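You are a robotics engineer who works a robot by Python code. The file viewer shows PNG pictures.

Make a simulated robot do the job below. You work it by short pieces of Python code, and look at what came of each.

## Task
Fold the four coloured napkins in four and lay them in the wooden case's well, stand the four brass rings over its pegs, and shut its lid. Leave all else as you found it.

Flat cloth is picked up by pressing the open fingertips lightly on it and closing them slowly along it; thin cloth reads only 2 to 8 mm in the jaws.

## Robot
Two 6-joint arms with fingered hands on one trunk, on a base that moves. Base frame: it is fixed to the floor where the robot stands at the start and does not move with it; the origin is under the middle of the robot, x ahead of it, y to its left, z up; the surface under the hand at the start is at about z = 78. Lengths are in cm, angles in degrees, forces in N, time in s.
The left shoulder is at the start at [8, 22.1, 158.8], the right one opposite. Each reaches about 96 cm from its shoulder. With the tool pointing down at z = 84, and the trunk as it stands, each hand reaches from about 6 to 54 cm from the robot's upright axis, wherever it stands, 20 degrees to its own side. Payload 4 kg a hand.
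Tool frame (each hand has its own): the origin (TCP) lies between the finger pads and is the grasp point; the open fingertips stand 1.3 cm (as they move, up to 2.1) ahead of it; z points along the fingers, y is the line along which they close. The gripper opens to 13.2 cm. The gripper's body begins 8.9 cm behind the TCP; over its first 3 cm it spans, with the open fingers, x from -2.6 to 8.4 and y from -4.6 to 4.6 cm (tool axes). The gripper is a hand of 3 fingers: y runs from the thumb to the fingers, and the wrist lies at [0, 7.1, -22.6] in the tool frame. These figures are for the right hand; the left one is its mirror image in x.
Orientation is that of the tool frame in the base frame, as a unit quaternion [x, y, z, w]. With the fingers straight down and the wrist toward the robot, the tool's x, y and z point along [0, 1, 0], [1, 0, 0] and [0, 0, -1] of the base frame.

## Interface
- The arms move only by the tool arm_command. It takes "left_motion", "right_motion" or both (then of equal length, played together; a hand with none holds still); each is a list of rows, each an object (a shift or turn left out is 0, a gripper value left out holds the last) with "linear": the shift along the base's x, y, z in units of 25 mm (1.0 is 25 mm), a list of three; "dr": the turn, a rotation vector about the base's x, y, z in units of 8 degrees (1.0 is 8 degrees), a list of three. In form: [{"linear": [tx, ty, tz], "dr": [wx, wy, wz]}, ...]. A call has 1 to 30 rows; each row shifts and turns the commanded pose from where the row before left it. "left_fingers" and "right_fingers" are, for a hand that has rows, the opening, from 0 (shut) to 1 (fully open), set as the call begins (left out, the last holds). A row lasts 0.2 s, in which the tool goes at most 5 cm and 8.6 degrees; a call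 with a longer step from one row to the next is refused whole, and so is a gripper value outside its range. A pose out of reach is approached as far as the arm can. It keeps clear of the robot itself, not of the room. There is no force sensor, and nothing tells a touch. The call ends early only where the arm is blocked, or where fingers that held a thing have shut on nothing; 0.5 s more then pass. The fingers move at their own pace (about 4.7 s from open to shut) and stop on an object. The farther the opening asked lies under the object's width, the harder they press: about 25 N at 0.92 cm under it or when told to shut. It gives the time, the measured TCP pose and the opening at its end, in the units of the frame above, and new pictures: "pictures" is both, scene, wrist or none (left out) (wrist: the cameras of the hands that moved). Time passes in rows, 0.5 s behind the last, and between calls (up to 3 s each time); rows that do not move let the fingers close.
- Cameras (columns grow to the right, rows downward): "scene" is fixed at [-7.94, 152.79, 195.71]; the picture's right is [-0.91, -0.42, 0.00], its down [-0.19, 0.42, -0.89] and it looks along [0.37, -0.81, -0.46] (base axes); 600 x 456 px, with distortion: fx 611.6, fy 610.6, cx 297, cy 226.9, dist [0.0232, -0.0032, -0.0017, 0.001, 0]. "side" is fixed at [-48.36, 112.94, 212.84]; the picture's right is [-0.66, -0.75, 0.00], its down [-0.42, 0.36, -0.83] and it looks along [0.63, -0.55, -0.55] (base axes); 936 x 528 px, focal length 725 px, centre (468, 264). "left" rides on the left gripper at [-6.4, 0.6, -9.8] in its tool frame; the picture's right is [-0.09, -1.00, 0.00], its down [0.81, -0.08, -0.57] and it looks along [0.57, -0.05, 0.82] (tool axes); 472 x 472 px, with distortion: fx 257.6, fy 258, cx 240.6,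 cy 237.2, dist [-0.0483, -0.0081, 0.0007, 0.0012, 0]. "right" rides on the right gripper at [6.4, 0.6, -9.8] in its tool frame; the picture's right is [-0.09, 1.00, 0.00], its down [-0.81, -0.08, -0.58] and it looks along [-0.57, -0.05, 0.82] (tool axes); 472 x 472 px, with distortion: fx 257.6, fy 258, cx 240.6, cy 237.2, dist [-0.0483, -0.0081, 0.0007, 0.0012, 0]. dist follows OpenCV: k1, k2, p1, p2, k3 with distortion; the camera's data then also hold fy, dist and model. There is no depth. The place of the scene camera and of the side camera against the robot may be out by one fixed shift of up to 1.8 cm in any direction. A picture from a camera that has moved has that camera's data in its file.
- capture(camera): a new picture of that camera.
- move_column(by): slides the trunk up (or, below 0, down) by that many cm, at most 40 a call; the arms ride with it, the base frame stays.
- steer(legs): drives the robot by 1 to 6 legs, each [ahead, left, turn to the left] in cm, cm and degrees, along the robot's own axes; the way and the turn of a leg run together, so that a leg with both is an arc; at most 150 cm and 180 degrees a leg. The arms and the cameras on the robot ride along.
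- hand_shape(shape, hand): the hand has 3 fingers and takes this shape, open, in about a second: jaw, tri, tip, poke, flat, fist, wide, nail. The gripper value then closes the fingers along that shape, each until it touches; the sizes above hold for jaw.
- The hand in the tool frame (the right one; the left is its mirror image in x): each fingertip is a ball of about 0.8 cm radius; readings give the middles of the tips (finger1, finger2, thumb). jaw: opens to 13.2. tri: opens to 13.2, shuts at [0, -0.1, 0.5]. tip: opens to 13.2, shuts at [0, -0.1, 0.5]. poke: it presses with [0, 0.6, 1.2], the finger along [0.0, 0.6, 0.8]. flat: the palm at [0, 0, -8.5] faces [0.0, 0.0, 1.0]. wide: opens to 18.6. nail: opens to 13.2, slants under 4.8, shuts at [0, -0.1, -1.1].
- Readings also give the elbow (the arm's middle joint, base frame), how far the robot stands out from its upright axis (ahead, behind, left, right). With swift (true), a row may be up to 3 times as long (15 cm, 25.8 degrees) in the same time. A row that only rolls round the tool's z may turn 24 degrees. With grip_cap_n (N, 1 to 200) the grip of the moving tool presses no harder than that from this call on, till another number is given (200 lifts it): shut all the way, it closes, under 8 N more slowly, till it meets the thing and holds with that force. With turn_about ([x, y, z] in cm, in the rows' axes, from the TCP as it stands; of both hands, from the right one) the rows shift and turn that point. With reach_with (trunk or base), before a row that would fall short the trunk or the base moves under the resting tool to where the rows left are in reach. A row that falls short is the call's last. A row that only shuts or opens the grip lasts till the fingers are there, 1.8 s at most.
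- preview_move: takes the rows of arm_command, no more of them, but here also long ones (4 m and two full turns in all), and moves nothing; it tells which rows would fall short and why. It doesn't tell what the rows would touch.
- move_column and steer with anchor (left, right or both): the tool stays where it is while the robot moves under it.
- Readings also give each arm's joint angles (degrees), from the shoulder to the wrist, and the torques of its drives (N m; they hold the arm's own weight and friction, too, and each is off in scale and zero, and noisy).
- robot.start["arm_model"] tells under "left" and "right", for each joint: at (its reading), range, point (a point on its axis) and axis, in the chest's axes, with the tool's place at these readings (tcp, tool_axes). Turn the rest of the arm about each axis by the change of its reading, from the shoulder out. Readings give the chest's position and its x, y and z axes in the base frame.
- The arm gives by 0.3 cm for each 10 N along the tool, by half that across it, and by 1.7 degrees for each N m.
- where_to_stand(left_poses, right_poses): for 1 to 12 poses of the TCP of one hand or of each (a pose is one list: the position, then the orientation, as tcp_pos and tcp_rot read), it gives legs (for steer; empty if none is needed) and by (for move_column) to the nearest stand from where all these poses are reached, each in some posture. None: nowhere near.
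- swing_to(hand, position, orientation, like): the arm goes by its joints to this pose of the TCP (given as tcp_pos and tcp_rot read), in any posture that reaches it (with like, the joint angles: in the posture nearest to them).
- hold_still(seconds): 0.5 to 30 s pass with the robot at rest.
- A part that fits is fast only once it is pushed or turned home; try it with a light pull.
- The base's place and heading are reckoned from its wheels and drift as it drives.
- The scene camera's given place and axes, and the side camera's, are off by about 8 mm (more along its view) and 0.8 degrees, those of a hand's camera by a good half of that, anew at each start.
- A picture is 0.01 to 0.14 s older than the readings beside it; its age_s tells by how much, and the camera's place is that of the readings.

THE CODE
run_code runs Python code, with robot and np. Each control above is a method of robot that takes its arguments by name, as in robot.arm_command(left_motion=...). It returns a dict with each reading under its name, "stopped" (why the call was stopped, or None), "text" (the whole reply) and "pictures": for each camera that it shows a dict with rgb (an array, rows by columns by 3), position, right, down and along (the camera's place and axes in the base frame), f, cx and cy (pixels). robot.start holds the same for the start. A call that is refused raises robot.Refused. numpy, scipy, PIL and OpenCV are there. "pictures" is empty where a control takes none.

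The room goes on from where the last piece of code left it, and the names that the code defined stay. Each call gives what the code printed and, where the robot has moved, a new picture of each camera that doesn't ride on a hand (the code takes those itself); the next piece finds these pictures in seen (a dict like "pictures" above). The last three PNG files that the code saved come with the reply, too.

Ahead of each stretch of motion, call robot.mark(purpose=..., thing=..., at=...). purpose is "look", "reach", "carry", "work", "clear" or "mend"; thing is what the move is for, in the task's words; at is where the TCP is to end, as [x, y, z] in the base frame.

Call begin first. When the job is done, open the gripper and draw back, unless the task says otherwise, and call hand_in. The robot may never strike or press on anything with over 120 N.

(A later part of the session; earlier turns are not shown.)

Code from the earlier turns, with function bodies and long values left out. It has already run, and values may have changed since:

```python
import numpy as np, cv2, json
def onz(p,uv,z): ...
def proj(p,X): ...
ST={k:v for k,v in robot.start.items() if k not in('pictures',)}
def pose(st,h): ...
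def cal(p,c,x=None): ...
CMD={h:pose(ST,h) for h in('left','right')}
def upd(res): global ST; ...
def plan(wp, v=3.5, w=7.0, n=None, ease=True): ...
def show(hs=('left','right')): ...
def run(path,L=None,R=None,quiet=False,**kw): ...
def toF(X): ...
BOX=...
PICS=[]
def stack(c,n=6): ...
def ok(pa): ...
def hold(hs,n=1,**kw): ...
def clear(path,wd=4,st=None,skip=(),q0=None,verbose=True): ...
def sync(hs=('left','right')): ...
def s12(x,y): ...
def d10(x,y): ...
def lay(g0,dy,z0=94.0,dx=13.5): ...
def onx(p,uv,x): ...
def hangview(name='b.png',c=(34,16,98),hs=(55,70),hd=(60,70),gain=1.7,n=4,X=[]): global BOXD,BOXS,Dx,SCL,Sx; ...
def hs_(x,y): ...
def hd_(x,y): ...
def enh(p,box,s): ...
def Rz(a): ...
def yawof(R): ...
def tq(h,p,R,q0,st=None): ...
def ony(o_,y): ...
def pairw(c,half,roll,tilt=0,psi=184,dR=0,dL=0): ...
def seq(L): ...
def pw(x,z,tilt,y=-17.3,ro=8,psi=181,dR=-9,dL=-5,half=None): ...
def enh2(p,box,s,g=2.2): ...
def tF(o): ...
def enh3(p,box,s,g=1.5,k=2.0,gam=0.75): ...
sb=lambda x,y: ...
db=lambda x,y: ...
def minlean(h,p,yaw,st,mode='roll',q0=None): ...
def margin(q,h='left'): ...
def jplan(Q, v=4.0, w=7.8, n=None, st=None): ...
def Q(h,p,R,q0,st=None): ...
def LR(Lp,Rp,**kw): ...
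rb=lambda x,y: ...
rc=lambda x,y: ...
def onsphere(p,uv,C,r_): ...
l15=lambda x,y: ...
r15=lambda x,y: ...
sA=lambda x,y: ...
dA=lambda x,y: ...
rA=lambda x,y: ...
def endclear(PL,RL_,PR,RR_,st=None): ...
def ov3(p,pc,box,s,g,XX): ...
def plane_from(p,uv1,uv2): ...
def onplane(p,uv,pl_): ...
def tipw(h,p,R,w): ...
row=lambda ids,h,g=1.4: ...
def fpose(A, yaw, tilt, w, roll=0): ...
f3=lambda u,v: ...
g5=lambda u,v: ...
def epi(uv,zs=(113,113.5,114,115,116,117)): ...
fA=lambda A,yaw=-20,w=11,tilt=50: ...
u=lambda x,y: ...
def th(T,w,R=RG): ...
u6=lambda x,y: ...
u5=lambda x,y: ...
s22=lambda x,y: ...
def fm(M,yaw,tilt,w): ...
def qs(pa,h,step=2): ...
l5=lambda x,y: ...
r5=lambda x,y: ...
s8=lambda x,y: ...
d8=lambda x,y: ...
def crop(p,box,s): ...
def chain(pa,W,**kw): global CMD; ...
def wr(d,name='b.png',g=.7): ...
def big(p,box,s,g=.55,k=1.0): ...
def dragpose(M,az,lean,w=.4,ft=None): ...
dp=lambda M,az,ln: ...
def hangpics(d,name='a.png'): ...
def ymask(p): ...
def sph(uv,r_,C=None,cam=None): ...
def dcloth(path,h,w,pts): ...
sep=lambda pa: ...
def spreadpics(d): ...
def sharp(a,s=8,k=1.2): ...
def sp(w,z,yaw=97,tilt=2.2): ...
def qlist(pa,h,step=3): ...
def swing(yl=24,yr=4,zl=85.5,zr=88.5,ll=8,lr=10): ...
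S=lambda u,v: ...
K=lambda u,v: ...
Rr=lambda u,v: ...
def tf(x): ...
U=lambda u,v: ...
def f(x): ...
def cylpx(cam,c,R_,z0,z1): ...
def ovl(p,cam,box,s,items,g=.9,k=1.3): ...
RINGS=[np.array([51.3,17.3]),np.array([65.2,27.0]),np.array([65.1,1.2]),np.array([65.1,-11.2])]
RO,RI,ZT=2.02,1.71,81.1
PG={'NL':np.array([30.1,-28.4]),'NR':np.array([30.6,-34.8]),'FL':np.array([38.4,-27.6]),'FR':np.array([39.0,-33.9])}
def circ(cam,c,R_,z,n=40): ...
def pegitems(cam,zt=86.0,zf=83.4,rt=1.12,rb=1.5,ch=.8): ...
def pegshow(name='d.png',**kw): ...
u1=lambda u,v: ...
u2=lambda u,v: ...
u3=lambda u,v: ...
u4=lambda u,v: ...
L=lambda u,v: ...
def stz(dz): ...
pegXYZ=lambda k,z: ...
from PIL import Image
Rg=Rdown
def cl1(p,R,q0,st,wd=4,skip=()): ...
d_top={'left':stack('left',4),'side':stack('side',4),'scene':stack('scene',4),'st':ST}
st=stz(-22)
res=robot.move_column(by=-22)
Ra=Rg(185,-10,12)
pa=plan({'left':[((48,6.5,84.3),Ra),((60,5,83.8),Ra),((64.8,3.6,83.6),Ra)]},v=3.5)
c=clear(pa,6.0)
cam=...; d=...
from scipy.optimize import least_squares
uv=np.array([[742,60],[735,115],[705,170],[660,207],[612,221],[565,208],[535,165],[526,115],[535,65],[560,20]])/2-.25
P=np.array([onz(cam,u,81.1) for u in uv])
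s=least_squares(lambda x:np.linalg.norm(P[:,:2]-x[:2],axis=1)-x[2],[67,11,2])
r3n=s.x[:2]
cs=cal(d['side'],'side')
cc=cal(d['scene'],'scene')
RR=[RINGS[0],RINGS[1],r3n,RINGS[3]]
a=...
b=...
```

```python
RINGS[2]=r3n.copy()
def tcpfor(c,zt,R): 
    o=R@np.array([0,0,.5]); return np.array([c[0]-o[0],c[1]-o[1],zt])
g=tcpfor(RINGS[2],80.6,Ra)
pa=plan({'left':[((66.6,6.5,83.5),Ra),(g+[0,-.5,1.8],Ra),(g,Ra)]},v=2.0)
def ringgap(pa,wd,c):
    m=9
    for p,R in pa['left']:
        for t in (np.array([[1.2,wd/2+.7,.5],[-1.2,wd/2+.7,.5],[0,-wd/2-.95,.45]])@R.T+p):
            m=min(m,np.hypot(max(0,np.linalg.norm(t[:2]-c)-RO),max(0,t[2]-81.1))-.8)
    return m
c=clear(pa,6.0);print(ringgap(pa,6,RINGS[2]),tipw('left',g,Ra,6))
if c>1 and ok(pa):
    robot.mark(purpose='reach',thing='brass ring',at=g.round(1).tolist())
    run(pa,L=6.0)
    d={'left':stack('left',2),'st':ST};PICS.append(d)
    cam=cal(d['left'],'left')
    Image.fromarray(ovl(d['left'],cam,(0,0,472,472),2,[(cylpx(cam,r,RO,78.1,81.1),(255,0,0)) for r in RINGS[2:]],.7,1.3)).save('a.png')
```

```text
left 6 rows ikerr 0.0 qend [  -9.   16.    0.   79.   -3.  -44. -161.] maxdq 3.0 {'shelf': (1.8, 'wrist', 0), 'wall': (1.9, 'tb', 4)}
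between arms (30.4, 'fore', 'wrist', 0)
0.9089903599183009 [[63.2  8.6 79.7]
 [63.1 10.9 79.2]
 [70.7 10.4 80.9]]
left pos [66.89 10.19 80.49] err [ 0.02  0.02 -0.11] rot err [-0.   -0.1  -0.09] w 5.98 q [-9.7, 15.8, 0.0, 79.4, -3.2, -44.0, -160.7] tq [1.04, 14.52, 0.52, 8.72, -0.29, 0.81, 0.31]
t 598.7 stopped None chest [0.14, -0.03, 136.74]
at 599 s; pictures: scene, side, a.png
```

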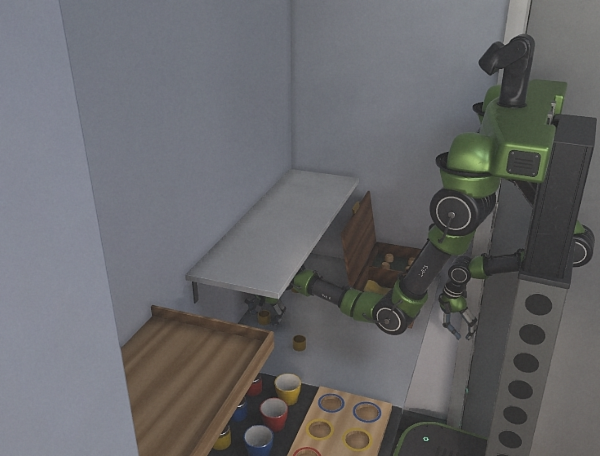

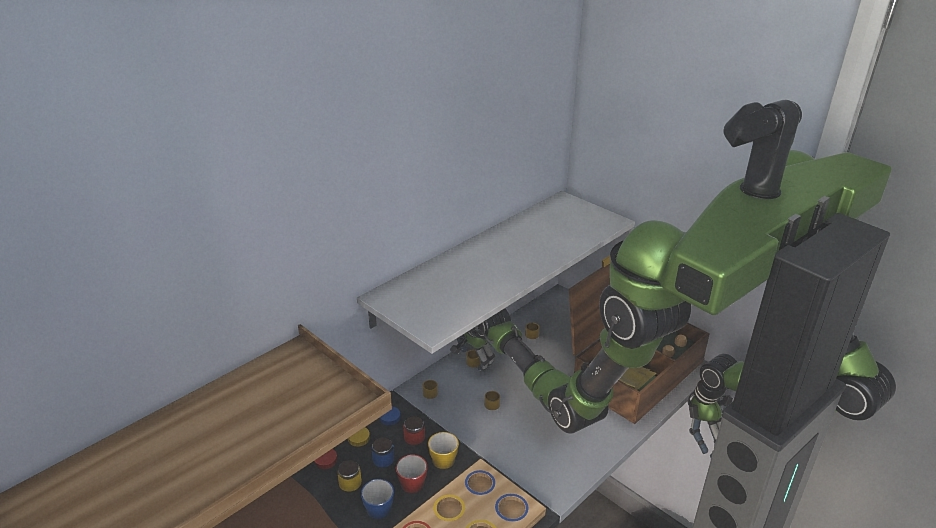

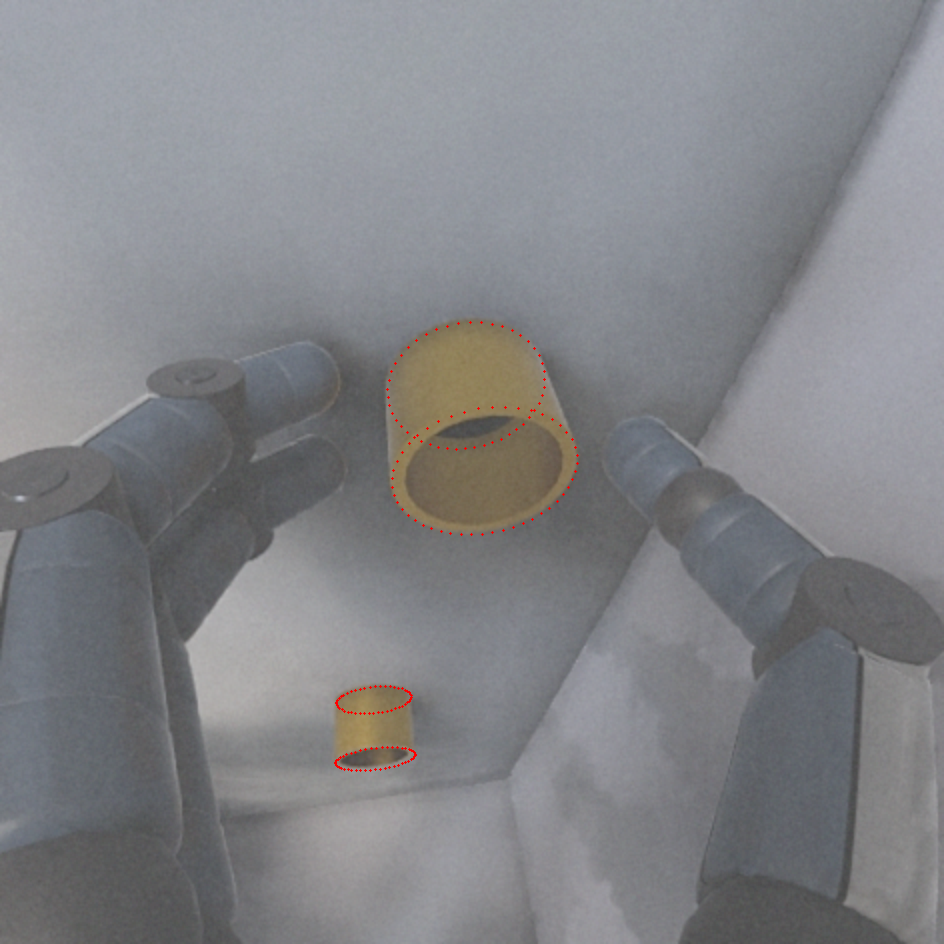

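```python
hold(['left'],1,L=0,grip_cap_n=10)
print(ST['left_fingertips'])
d={'left':stack('left',2),'st':ST};PICS.append(d)
cam=cal(d['left'],'left')
Image.fromarray(ovl(d['left'],cam,(120,120,360,320),5,[(cylpx(cam,r,RO,78.1,81.1),(255,0,0)) for r in RINGS[2:3]],.7,1.3)).save('b.png')
```

```text
left pos [66.89 10.19 80.5 ] err [ 0.02  0.02 -0.1 ] rot err [-0.   -0.1  -0.09] w 3.74 q [-9.7, 15.8, 0.0, 79.4, -3.3, -44.0, -160.7] tq [0.54, 14.83, 0.72, 8.92, -0.17, 0.71, 0.23]
t 600.5 stopped None chest [0.13, -0.03, 136.74]
[[-1.23, 2.59, 0.52], [1.24, 2.51, 0.47], [-0.03, -2.66, 0.31]]
at 601 s; pictures: scene, side, b.png
```

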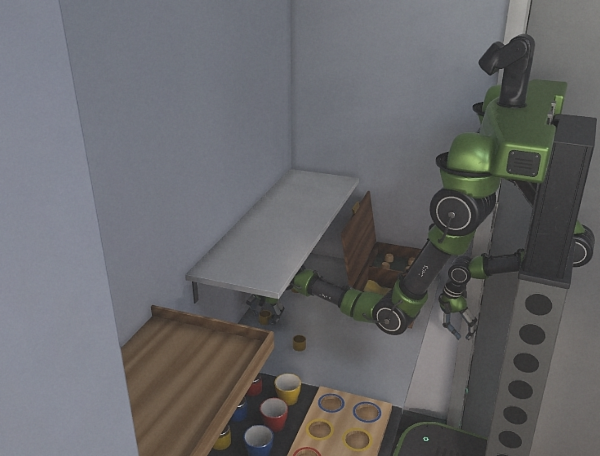

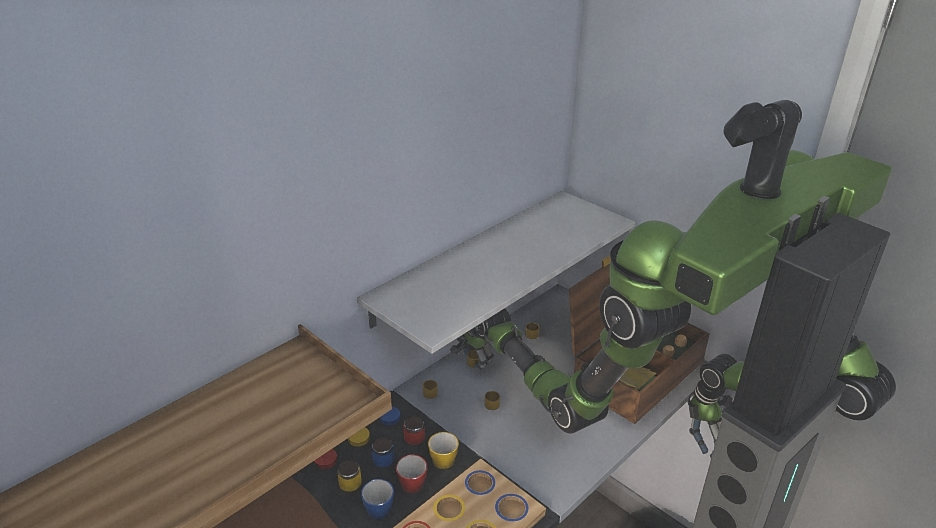

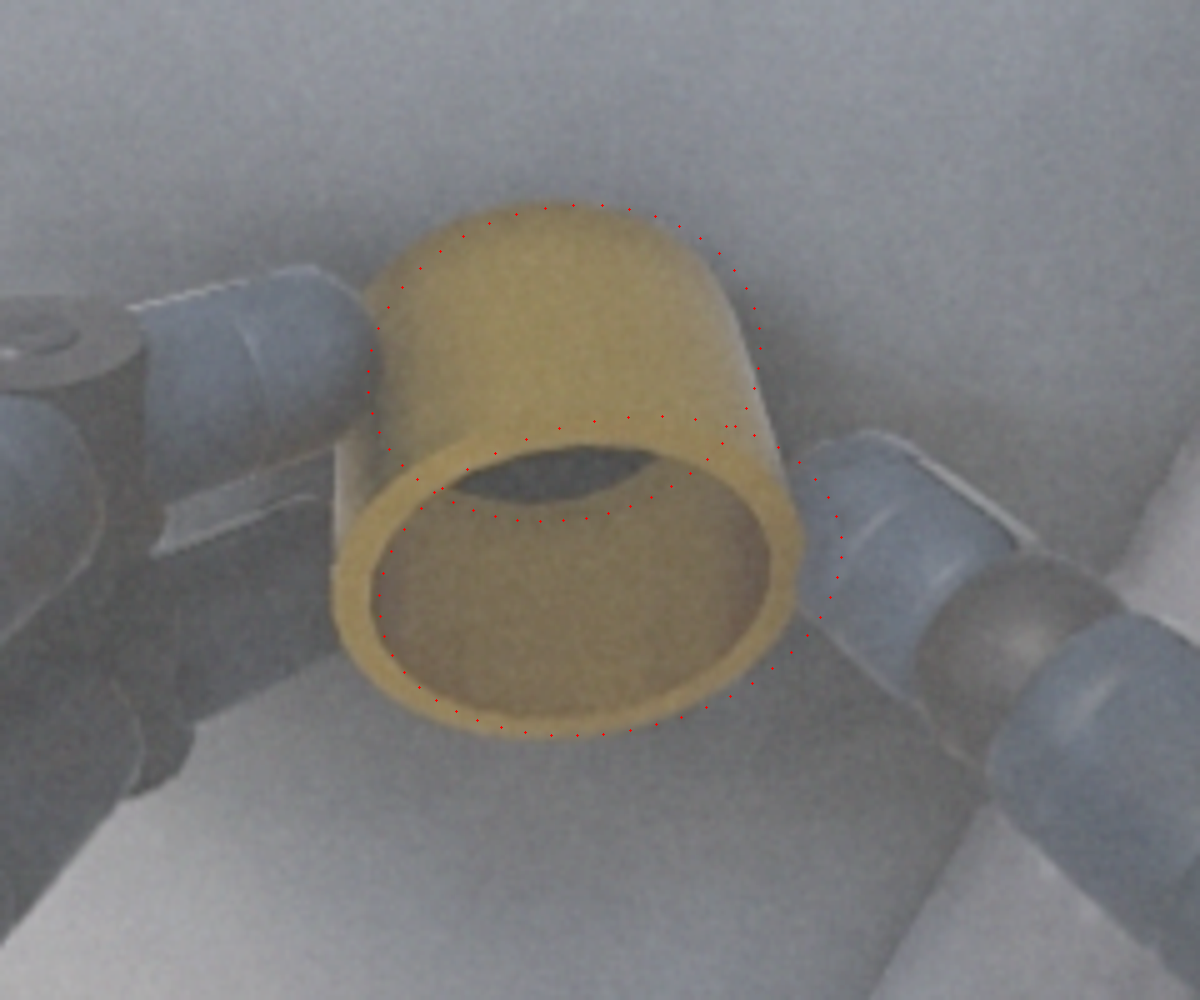

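```python
Rb=Rg(184,-10,12)
pa=plan({'left':[((66,10,82.6),Ra),((53,8,83.6),Ra),((41,5.5,88),Ra),((35.5,0,93.5),Rb),((34.8,-12,94.2),Rb),((36.3,-26,93.6),Rb),((38.0,-33.4,92.3),Rb)]},v=3.3)
c=clear(pa,3.8);qlist(pa,'left',4)
print(ok(pa),len(pa['left']))
```

```text
left 26 rows ikerr 0.0 qend [ -70.   28.    0.   80.  -44.  -81. -107.] maxdq 7.0 {'shelf': (2.2, 'wrist', 3), 'wall': (2.9, 'tb', 0), 'wallL': (3.3, 'f2', 15), 'lid3': (2.6, 'tb', 25), 'lid1': (2.7, 'th', 25), 'lid2': (2.3, 'tb', 25), 'lid0': (2.9, 'th', 25), 'lid4': (3.4, 'tb', 25), 'wallR': (3.1, 'f1', 25), 'wallF': (3.8, 'th', 25)}
between arms (7.9, 'fore', 'wrist', 25)
left 0 [66.5 10.1 81.8] [ -10.   16.    0.   82.   -3.  -46. -161.] 0.0
left 4 [56.4  8.6 83.3] [ -14.    1.    0.  103.   -7.  -53. -155.] 0.0
left 8 [44.6  6.6 86.1] [ -24.  -14.    0.  123.  -16.  -59. -145.] 0.0
left 12 [36.   1.5 92.9] [ -44.  -18.    0.  137.  -28.  -76. -132.] 0.0
left 16 [34.8 -9.7 94.2] [ -60.   -4.    0.  127.  -38.  -87. -123.] 0.0
left 20 [ 35.6 -21.6  93.9] [ -67.   12.    0.  108.  -42.  -88. -116.] 0.0
left 24 [ 37.7 -32.4  92.5] [ -70.   27.    0.   83.  -44.  -82. -108.] 0.0
True 26
at 601 s; pictures: scene, side
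```

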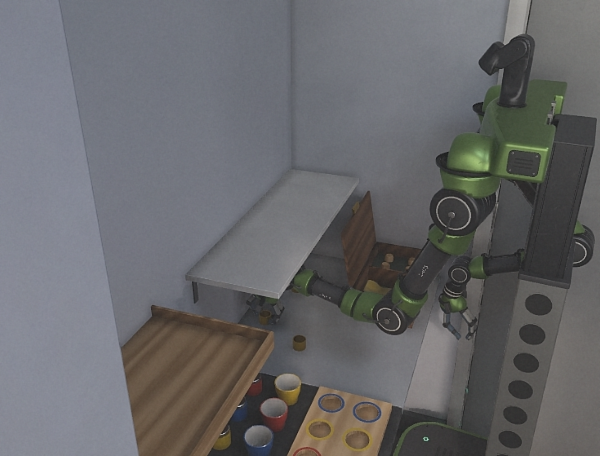

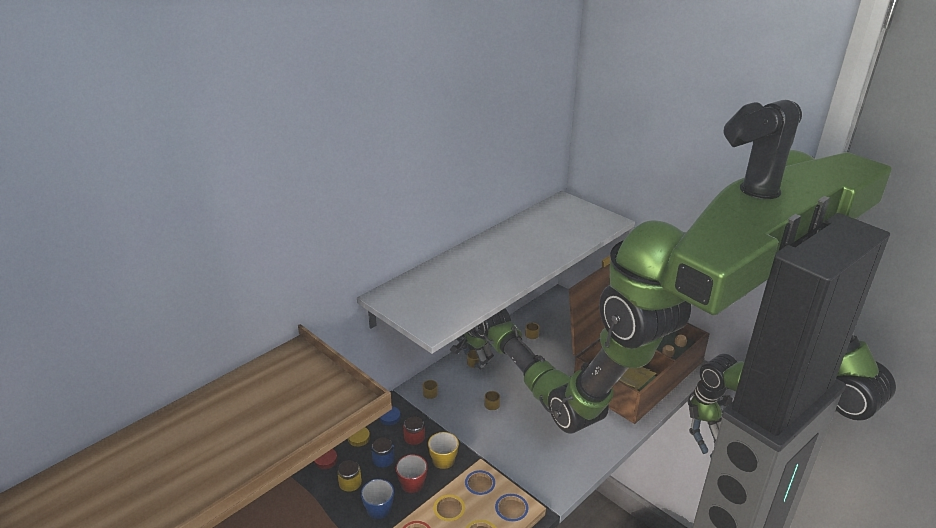

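```python
robot.mark(purpose='carry',thing='brass ring',at=[38.9,-33.7,87.0])
run(pa)
print(ST['left_fingertips'])
dh={'left':stack('left',5),'side':stack('side',3),'scene':stack('scene',3),'st':ST};PICS.append(dh)
cam=cal(dh['left'],'left')
Image.fromarray(ovl(dh['left'],cam,(60,40,380,320),4,pegitems(cam,86.25,84.2,1.18,1.6),.7,1.2)).save('a.png')
```

```text
left pos [ 38.05 -33.45  92.19] err [ 0.05 -0.05 -0.11] rot err [ 0.22 -0.16  0.28] w 3.46 q [-69.9, 28.5, 0.0, 79.8, -44.5, -81.5, -106.6] tq [0.73, 17.87, 0.61, 8.81, -0.71, 0.51, 0.27]
t 606.3 stopped None chest [0.05, -0.18, 136.74]
[[-1.18, 2.53, 0.58], [1.24, 2.58, 0.65], [-0.01, -2.58, 0.41]]
at 606 s; pictures: scene, side, a.png
```

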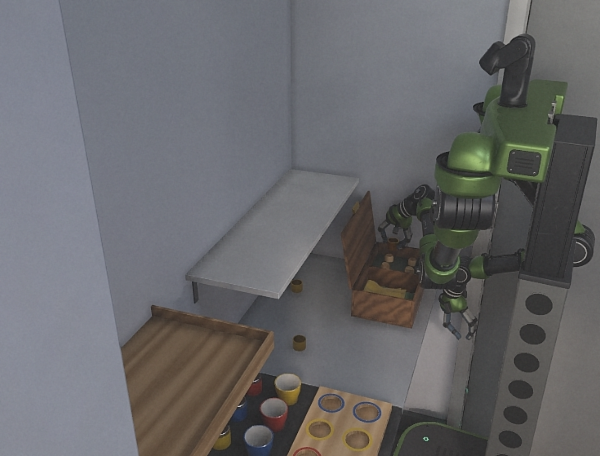

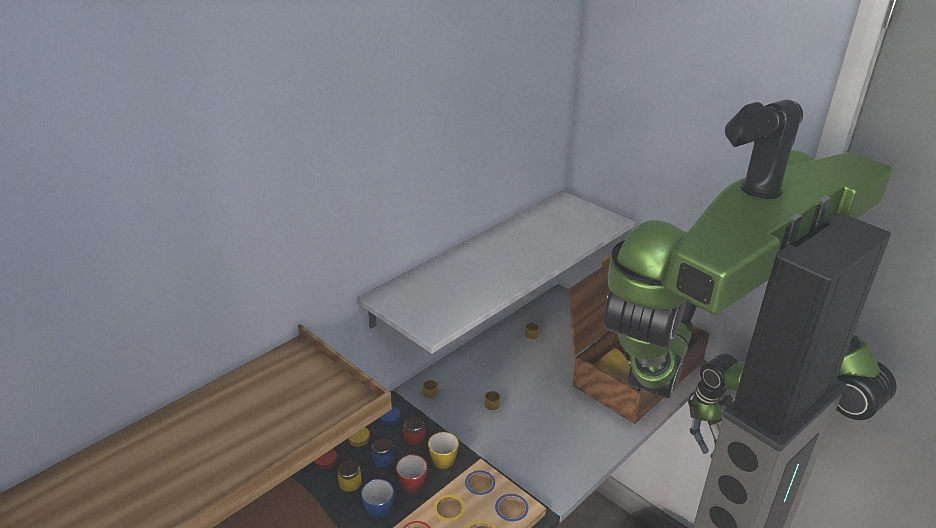

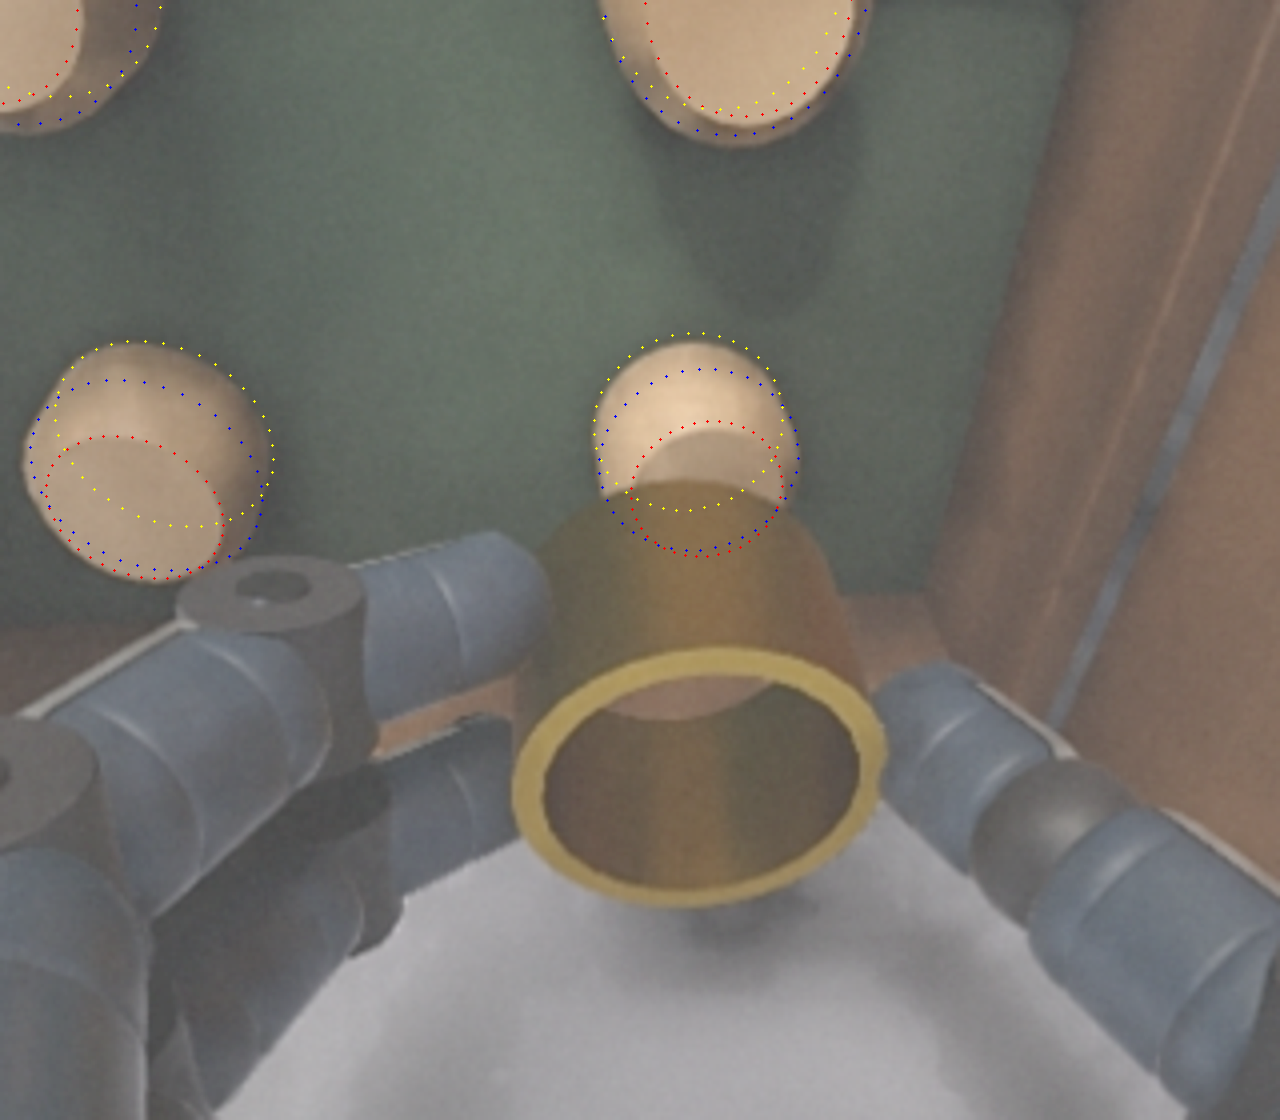

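```python
from scipy.ndimage import map_coordinates, gaussian_filter
def c3(c,ax,R_,ang):
    ax=ax/np.linalg.norm(ax);e1=np.cross([0,1,0],ax);e1/=np.linalg.norm(e1);e2=np.cross(ax,e1)
    a=np.radians(ang);return c+R_*(np.cos(a)[:,None]*e1+np.sin(a)[:,None]*e2)
def edgepts(img,cam,curves,rng=2.5,thr=3):
    im=np.stack([gaussian_filter(img[...,k].astype(float),.6) for k in range(3)],-1);out=[]
    for X,X2 in curves:
        u=np.array(proj(cam,X)).reshape(-1,2);t=np.array(proj(cam,X2)).reshape(-1,2)-u;t/=np.linalg.norm(t,axis=1)[:,None];n=np.c_[t[:,1],-t[:,0]]
        s=np.arange(-rng,rng+.01,.1);E=[];W=[]
        for ui,ni in zip(u,n):
            P=ui+s[:,None]*ni
            g=np.sqrt(sum((map_coordinates(im[...,k],[(P+.5*ni)[:,1],(P+.5*ni)[:,0]],order=3,prefilter=False)-map_coordinates(im[...,k],[(P-.5*ni)[:,1],(P-.5*ni)[:,0]],order=3,prefilter=False))**2 for k in range(3)))
            j=g.argmax();E.append(P[j]);W.append(float(g[j]>thr and 0<j<len(s)-1 and 2<P[j][0]<469 and 2<P[j][1]<469))
        out.append((np.array(E),n,np.array(W)))
    return out
def fitcurves(img,cam,model,x0,rngs=(3,2,1.5,1.2),prior=None):
    x=np.array(x0,float)
    for r in rngs:
        Ed=edgepts(img,cam,list(zip(model(x,0),model(x,.5))),r)
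        def f(x_):
            o=[((np.array(proj(cam,X)).reshape(-1,2)-E)*n).sum(1)*W for X,(E,n,W) in zip(model(x_,0),Ed)]
            if prior is not None: o.append(prior(x_))
            return np.concatenate(o)
        s=least_squares(f,x,loss='soft_l1',f_scale=.3);x=s.x
    return x,float(np.sqrt(np.mean(s.fun**2))),[int(W.sum()) for E,n,W in Ed]
def ringmodel(azc):
    def m(x,da):
        ax=np.array([x[3],x[4],1.]);ax/=np.linalg.norm(ax);c=x[:3]
        A=np.arange(0,360,8.)+da;B=azc+np.arange(-48,49,8.)+da
        return [c3(c,ax,RO,A),c3(c,ax,RI,A),c3(c-3*ax,ax,RO,B)]
    return m
def fitring(p,c0,name=None,ax0=(0,0),box=(150,130,320,290)):
    cam=cal(p,'left');cp=np.array(cam['position']) if isinstance(cam,dict) else None
    azc=np.degrees(np.arctan2(*(np.array(p['position'])-c0)[[1,0]]))
    m=ringmodel(azc);x,rms,nn=fitcurves(p['rgb'],cam,m,np.r_[c0,ax0])
    print('ring top',x[:3].round(2),'lean deg',np.degrees(x[3:]).round(1),'rms',round(rms,2),nn)
    if name: Image.fromarray(ovl(p,cam,box,6,[(np.array(proj(cam,X)).reshape(-1,2),(255,0,0)) for X in m(x,0)],.7,1.2)).save(name)
    return x
T,Rt=pose(ST,'left')
xr=fitring(dh['left'],T+[-.25,-.1,.6],'b.png')
ax=np.array([xr[3],xr[4],1]);ax/=np.linalg.norm(ax)
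print('top rel TCP',(xr[:3]-T).round(2),'bottom rel',(xr[:3]-3*ax-T).round(2))
def fitpeg(p,k,arcs,z=86.25,rt=1.18):
    cam=cal(p,'left')
    m=lambda x,da:[c3(np.r_[x[:2],z],np.array([0,0,1.]),x[2],arcs+da)]
    x,rms,nn=fitcurves(p['rgb'],cam,m,np.r_[PG[k]+[0,-.1],rt],prior=lambda x:np.array([(x[2]-rt)*20]))
    print(k,x.round(2),round(rms,2),nn);return x
for k,arcs in (('FL',np.arange(0,360,8.)),('NL',np.arange(0,360,8.)),('NR',np.arange(0,360,8.)),('FR',np.arange(20,161,6.))): fitpeg(dh['left'],k,arcs)
```

```text
ring top [ 37.81 -33.53  92.79] lean deg [-1.8 -0. ] rms 0.22 [44, 45, 12]
top rel TCP [-0.24 -0.08  0.6 ] bottom rel [-0.14 -0.08 -2.4 ]
FL [ 38.41 -27.53   1.19] 0.22 [41]
NL [ 30.03 -28.19   1.2 ] 0.3 [36]
NR [ 30.52 -34.57   1.2 ] 0.18 [38]
FR [ 38.91 -33.9    1.2 ] 0.24 [22]
at 606 s; pictures: b.png
```

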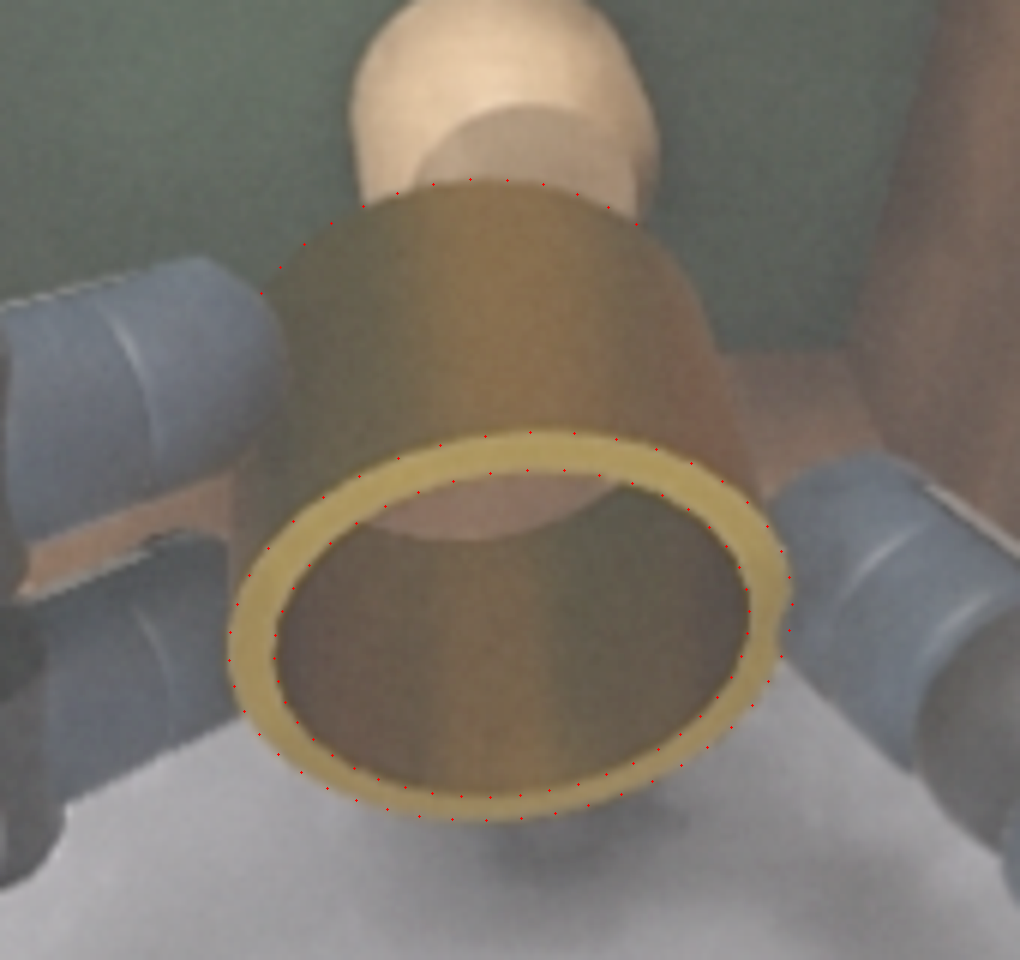

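```python
PG={'FL':np.array([38.41,-27.53]),'NL':np.array([30.03,-28.19]),'NR':np.array([30.52,-34.57]),'FR':np.array([38.91,-33.9])}
cam=cal(dh['left'],'left')
cv=lambda u:(np.array(u,float)+.5)/4+[60,40]-.5
print('bright line',[toF(onz(cam,cv(u),88.5)).round(2) for u in [(1272,30),(1200,215),(1130,400)]])
print('gap near side',[toF(onz(cam,cv(u),88.5)).round(2) for u in [(1275,185),(1170,450),(1070,670)]])
print('floor line',[toF(onz(cam,cv(u),84.2)).round(2) for u in [(1078,10),(1020,250),(930,590),(850,597),(50,625)]])
print('wall mid line',[toF(onz(cam,cv(u),88.5)).round(2) for u in [(1170,20),(1080,280),(975,600)]])
print('pegs F',{k:toF(np.r_[v,0])[:2].round(2) for k,v in PG.items()})
Image.fromarray(big(dh['left'],(0,0,472,472),2,.7,1.1)).save('c.png')
for z in (87.0,87.3,87.6):
  for w in (3.6,4.4): print(z,w,cl1([39.07,-33.82,z],Rb,ST['left_joint angles'],ST,w)[2])
```

```text
bright line [array([ 41.46, -29.45,  88.5 ]), array([ 41.43, -31.33,  88.5 ]), array([ 41.45, -33.63,  88.5 ])]
gap near side [array([ 42.24, -30.94,  88.5 ]), array([ 42.34, -34.33,  88.5 ]), array([ 42.28, -38.28,  88.5 ])]
floor line [array([ 41.31, -30.09,  84.2 ]), array([ 41.44, -33.3 ,  84.2 ]), array([ 41.57, -39.85,  84.2 ]), array([ 39.92, -39.99,  84.2 ]), array([ 25.11, -40.16,  84.2 ])]
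wall mid line [array([ 40.27, -29.49,  88.5 ]), array([ 40.2 , -32.15,  88.5 ]), array([ 40.2 , -36.84,  88.5 ])]
pegs F {'FL': array([ 36.4 , -30.14]), 'NL': array([ 27.99, -30.22]), 'NR': array([ 28.03, -36.61]), 'FR': array([ 36.45, -36.53])}
87.0 3.6 {'wallR': (1.2, 'f1'), 'wallF': (0.5, 'th'), 'lid': (0.4, 'tb')}
87.0 4.4 {'wallR': (1.2, 'f1'), 'wallF': (0.2, 'th'), 'lid': (0.2, 'th')}
87.3 3.6 {'wallR': (1.2, 'f1'), 'wallF': (0.6, 'th'), 'lid': (0.5, 'th')}
87.3 4.4 {'wallR': (1.2, 'f1'), 'wallF': (0.3, 'th'), 'lid': (0.3, 'th')}
87.6 3.6 {'wallR': (1.2, 'f1'), 'wallF': (0.7, 'th'), 'lid': (0.6, 'th')}
87.6 4.4 {'wallR': (1.2, 'f1'), 'wallF': (0.3, 'th'), 'lid': (0.4, 'tb')}
at 606 s; pictures: c.png
```

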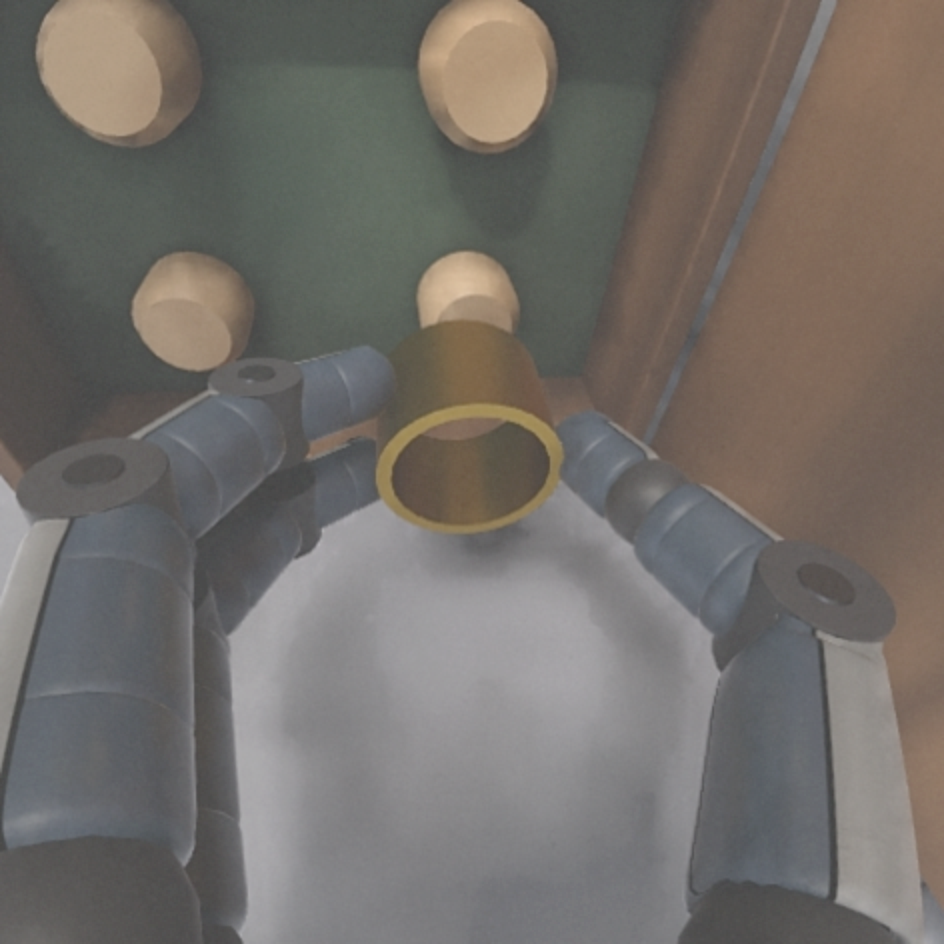

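```python
BOX['wallF']=([41.45,-40.9,78],[42.25,-7,88.55]);BOX['wallN']=([22.15,-40.9,78],[22.95,-7,88.55])
for i in range(8):
    lo,hi=BOX['lid%d'%i];BOX['lid%d'%i]=([lo[0]+.4,lo[1],lo[2]],[hi[0]+.4,hi[1],hi[2]])
off=np.array([-.17,-.08]);err=np.array([.05,-.05])
xy=PG['FR']-off-err
pa=plan({'left':[(np.r_[xy+[-.3,0],90.6],Rb),(np.r_[xy,89.2],Rb)]},v=1.2)
print(clear(pa,3.6))
run(pa)
d={'left':stack('left',3),'st':ST};PICS.append(d)
T,Rt=pose(ST,'left');xr=fitring(d['left'],T+[-.24,-.08,.6]);ax=np.array([xr[3],xr[4],1]);ax/=np.linalg.norm(ax)
print('bottom',(xr[:3]-3*ax).round(2),PG['FR'])
cam=cal(d['left'],'left')
Image.fromarray(ovl(d['left'],cam,(60,40,380,320),4,pegitems(cam,86.25,84.2,1.2,1.6),.7,1.2)).save('a.png')
```

```text
left 4 rows ikerr 0.0 qend [ -69.   29.    0.   75.  -44.  -77. -104.] maxdq 2.0 {'wallR': (1.3, 'f1', 3), 'wallF': (1.4, 'th', 3), 'lid0': (1.5, 'th', 3), 'lid1': (1.1, 'tb', 3), 'lid2': (1.6, 'tb', 3), 'lid3': (2.5, 'tb', 2), 'lid4': (3.7, 'tb', 0)}
between arms (7.6, 'fore', 'wrist', 3)
1.1287456564282645
left pos [ 39.09 -33.86  89.08] err [ 0.06 -0.09 -0.12] rot err [ 0.06 -0.18  0.19] w 3.49 q [-69.1, 28.9, 0.0, 74.0, -44.9, -77.0, -103.2] tq [0.98, 18.24, 0.48, 8.75, -0.76, 0.41, 0.26]
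t 607.8 stopped None chest [0.05, -0.19, 136.74]
ring top [ 38.85 -33.94  89.67] lean deg [-1.6  0.8] rms 0.17 [44, 45, 12]
bottom [ 38.94 -33.98  86.68] [ 38.91 -33.9 ]
at 608 s; pictures: scene, side, a.png
```

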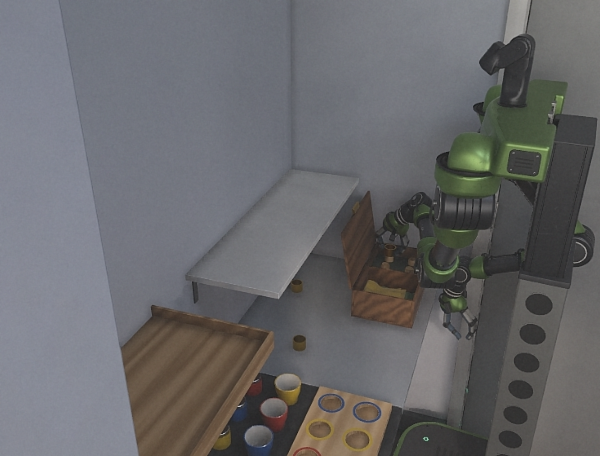

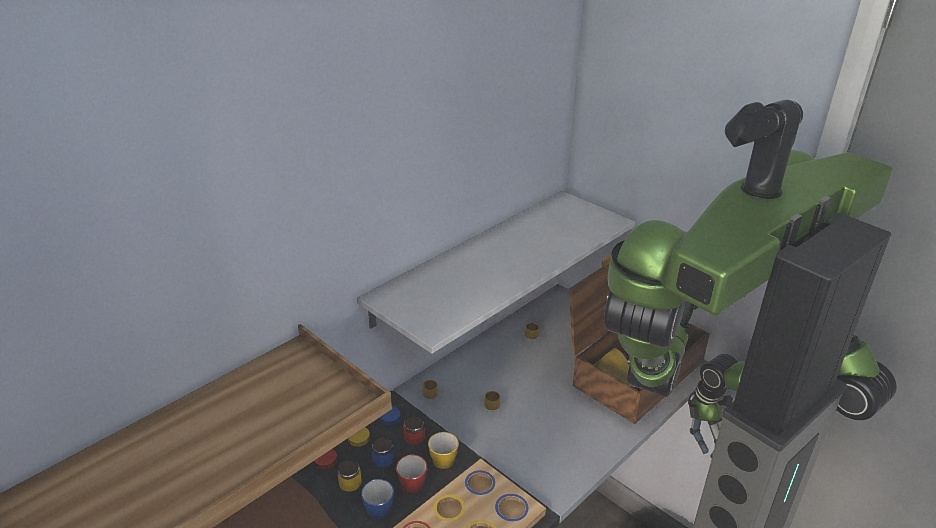

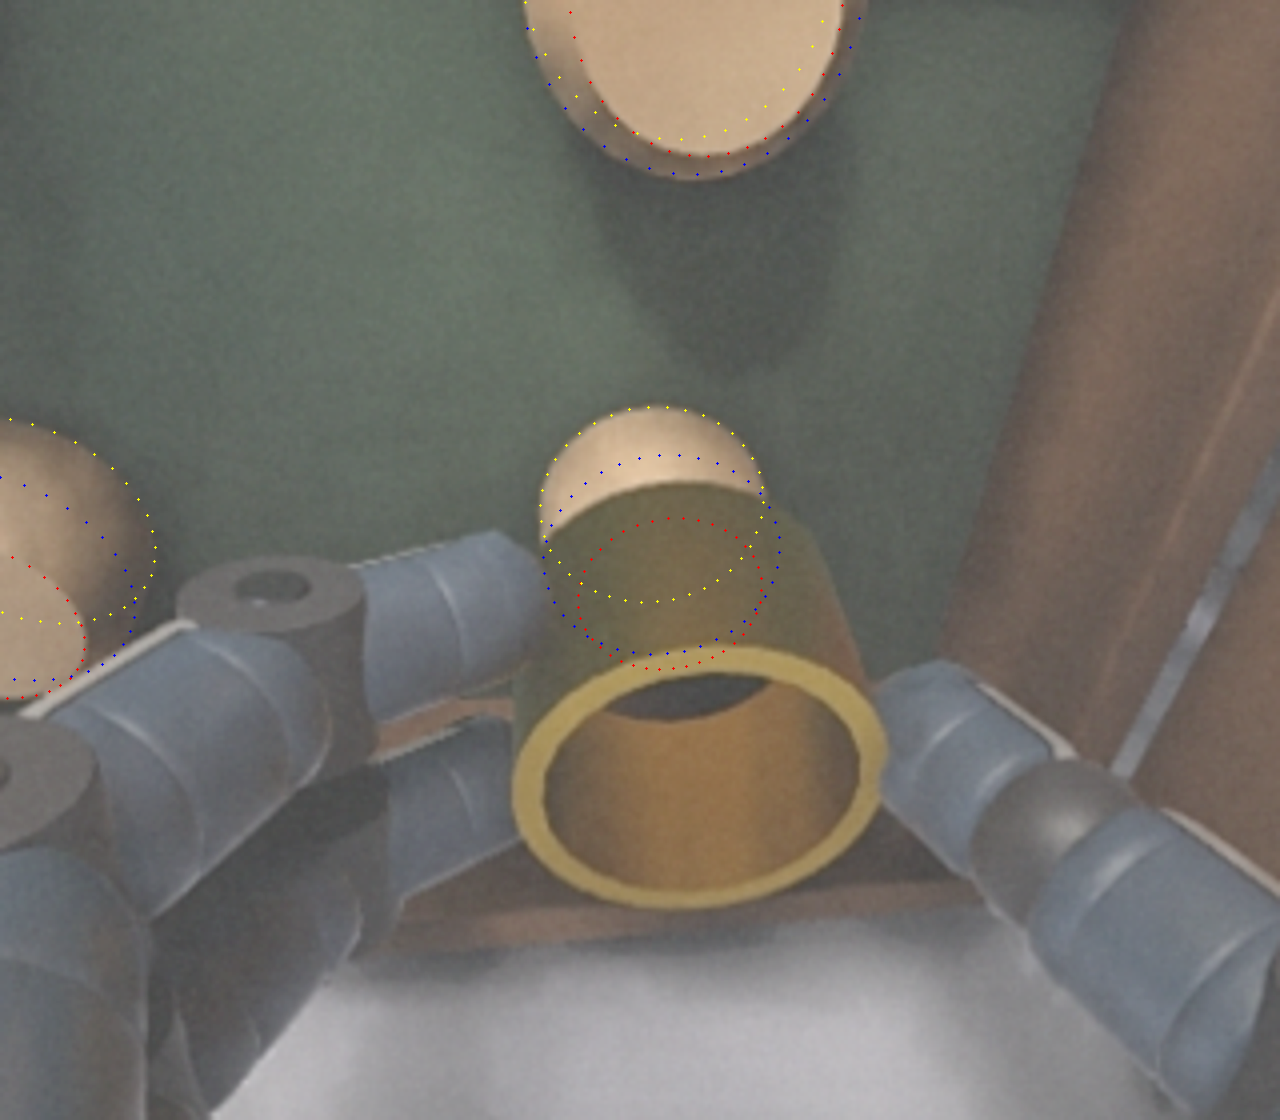

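```python
xy=xy+[0,.05]
pa=plan({'left':[(np.r_[xy,88.6],Rb),(np.r_[xy,86.85],Rb)]},v=.55)
print(len(pa['left']))
run(pa)
d={'left':stack('left',3),'st':ST};PICS.append(d)
T,Rt=pose(ST,'left');xr=fitring(d['left'],T+[-.24,-.08,.6]);ax=np.array([xr[3],xr[4],1]);ax/=np.linalg.norm(ax)
print('rel',(xr[:3]-T).round(2),'bottom',(xr[:3]-3*ax).round(2),PG['FR'],ST['left_fingertips'])
cam=cal(d['left'],'left')
Image.fromarray(ovl(d['left'],cam,(60,40,380,320),4,pegitems(cam,86.25,84.2,1.2,1.6)[::3],.7,1.2)).save('b.png')
```

```text
6
left pos [ 39.01 -33.77  86.77] err [-0.02 -0.05 -0.08] rot err [ 0.06 -0.18  0.19] w 3.49 q [-69.1, 28.4, 0.0, 70.9, -45.5, -74.5, -100.6] tq [0.76, 18.79, 0.56, 8.25, -0.84, 0.47, 0.26]
t 609.3 stopped None chest [0.05, -0.19, 136.74]
ring top [ 38.78 -33.83  87.35] lean deg [-1.7  0.7] rms 0.19 [44, 40, 5]
rel [-0.23 -0.06  0.58] bottom [ 38.87 -33.87  84.36] [ 38.91 -33.9 ] [[-1.18, 2.53, 0.58], [1.22, 2.63, 0.57], [-0.01, -2.58, 0.41]]
at 609 s; pictures: scene, side, b.png
```

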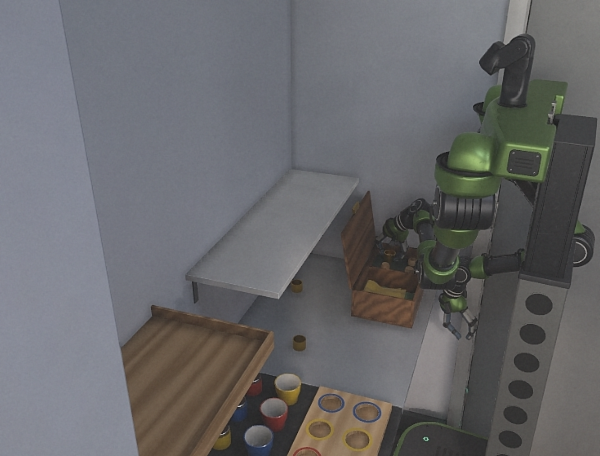

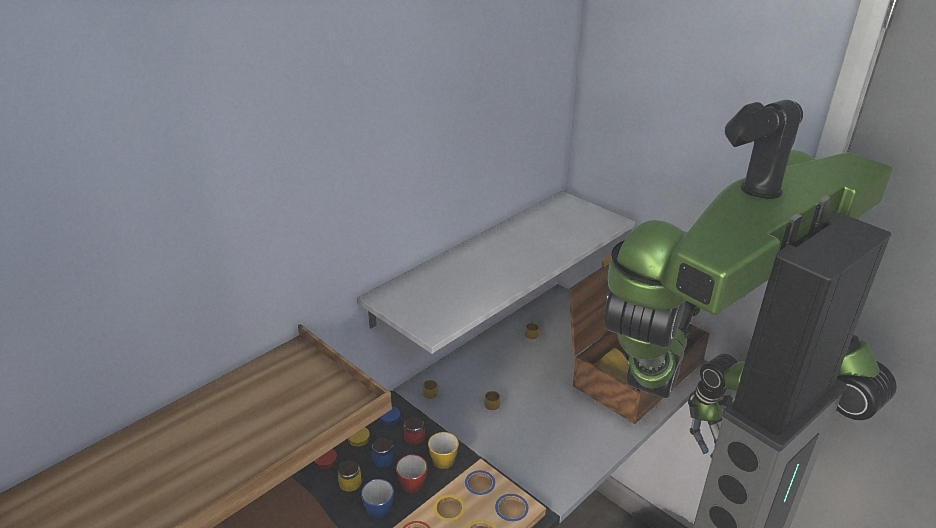

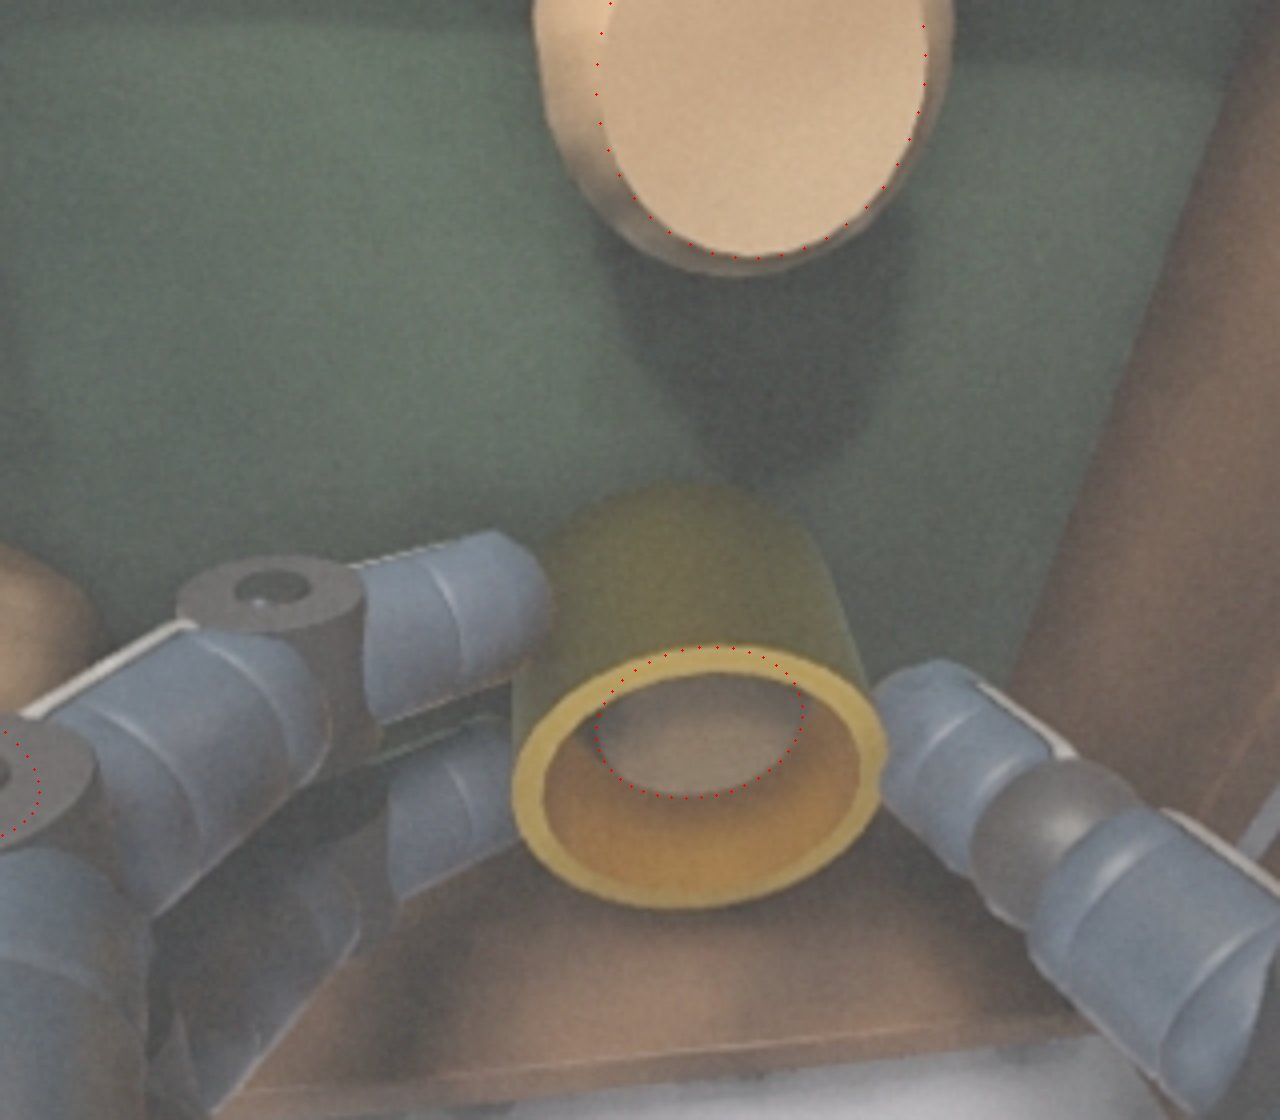

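```python
robot.mark(purpose='clear',thing='brass ring',at=[38,-32,92.5])
hold(['left'],1,L=4.5)
pa=plan({'left':[(np.r_[xy+[-.1,0],89.3],Rb),((38.0,-32.8,92.5),Rb)]},v=1.8)
print(clear(pa,4.5))
run(pa)
d={'left':stack('left',3),'side':stack('side',2),'st':ST};PICS.append(d)
xr=fitring(d['left'],np.r_[PG['FR'],87.2],'c.png',box=(150,70,320,230))
cs=cal(d['side'],'side')
Image.fromarray(ovl(d['side'],cs,(400,290,720,430),5,[(cylpx(cs,r,RO,78.1,81.1)[::2],(255,0,0)) for r in [RINGS[0],RINGS[1],RINGS[3]]],.8,1.4)).save('d.png')
```

```text
left pos [ 39.1  -33.74  86.72] err [ 0.07 -0.02 -0.13] rot err [ 0.06 -0.18  0.19] w 4.39 q [-69.0, 28.3, 0.0, 70.8, -45.5, -74.4, -100.6] tq [0.62, 18.11, 0.66, 8.68, -0.73, 0.39, 0.27]
t 610.5 stopped None chest [0.05, -0.18, 136.74]
left 5 rows ikerr 0.0 qend [ -69.   27.    0.   82.  -44.  -82. -108.] maxdq 3.0 {'wallR': (1.3, 'f1', 0), 'wallF': (0.6, 'th', 0), 'lid0': (0.8, 'th', 0), 'lid1': (0.8, 'tb', 0), 'lid2': (1.4, 'tb', 1), 'lid3': (2.2, 'tb', 2), 'lid4': (3.4, 'tb', 3)}
between arms (7.4, 'fore', 'wrist', 0)
0.9289762099855738
left pos [ 37.99 -32.88  92.41] err [-0.01 -0.08 -0.09] rot err [ 0.06 -0.18  0.19] w 4.43 q [-69.8, 27.6, 0.0, 81.5, -44.3, -82.0, -107.3] tq [0.33, 18.19, 0.34, 8.47, -0.75, 0.36, 0.19]
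t 612.1 stopped None chest [0.05, -0.19, 136.74]
ring top [ 38.8  -33.84  87.39] lean deg [-0.   0.1] rms 0.13 [45, 45, 8]
at 612 s; pictures: scene, side, c.png, d.png
```

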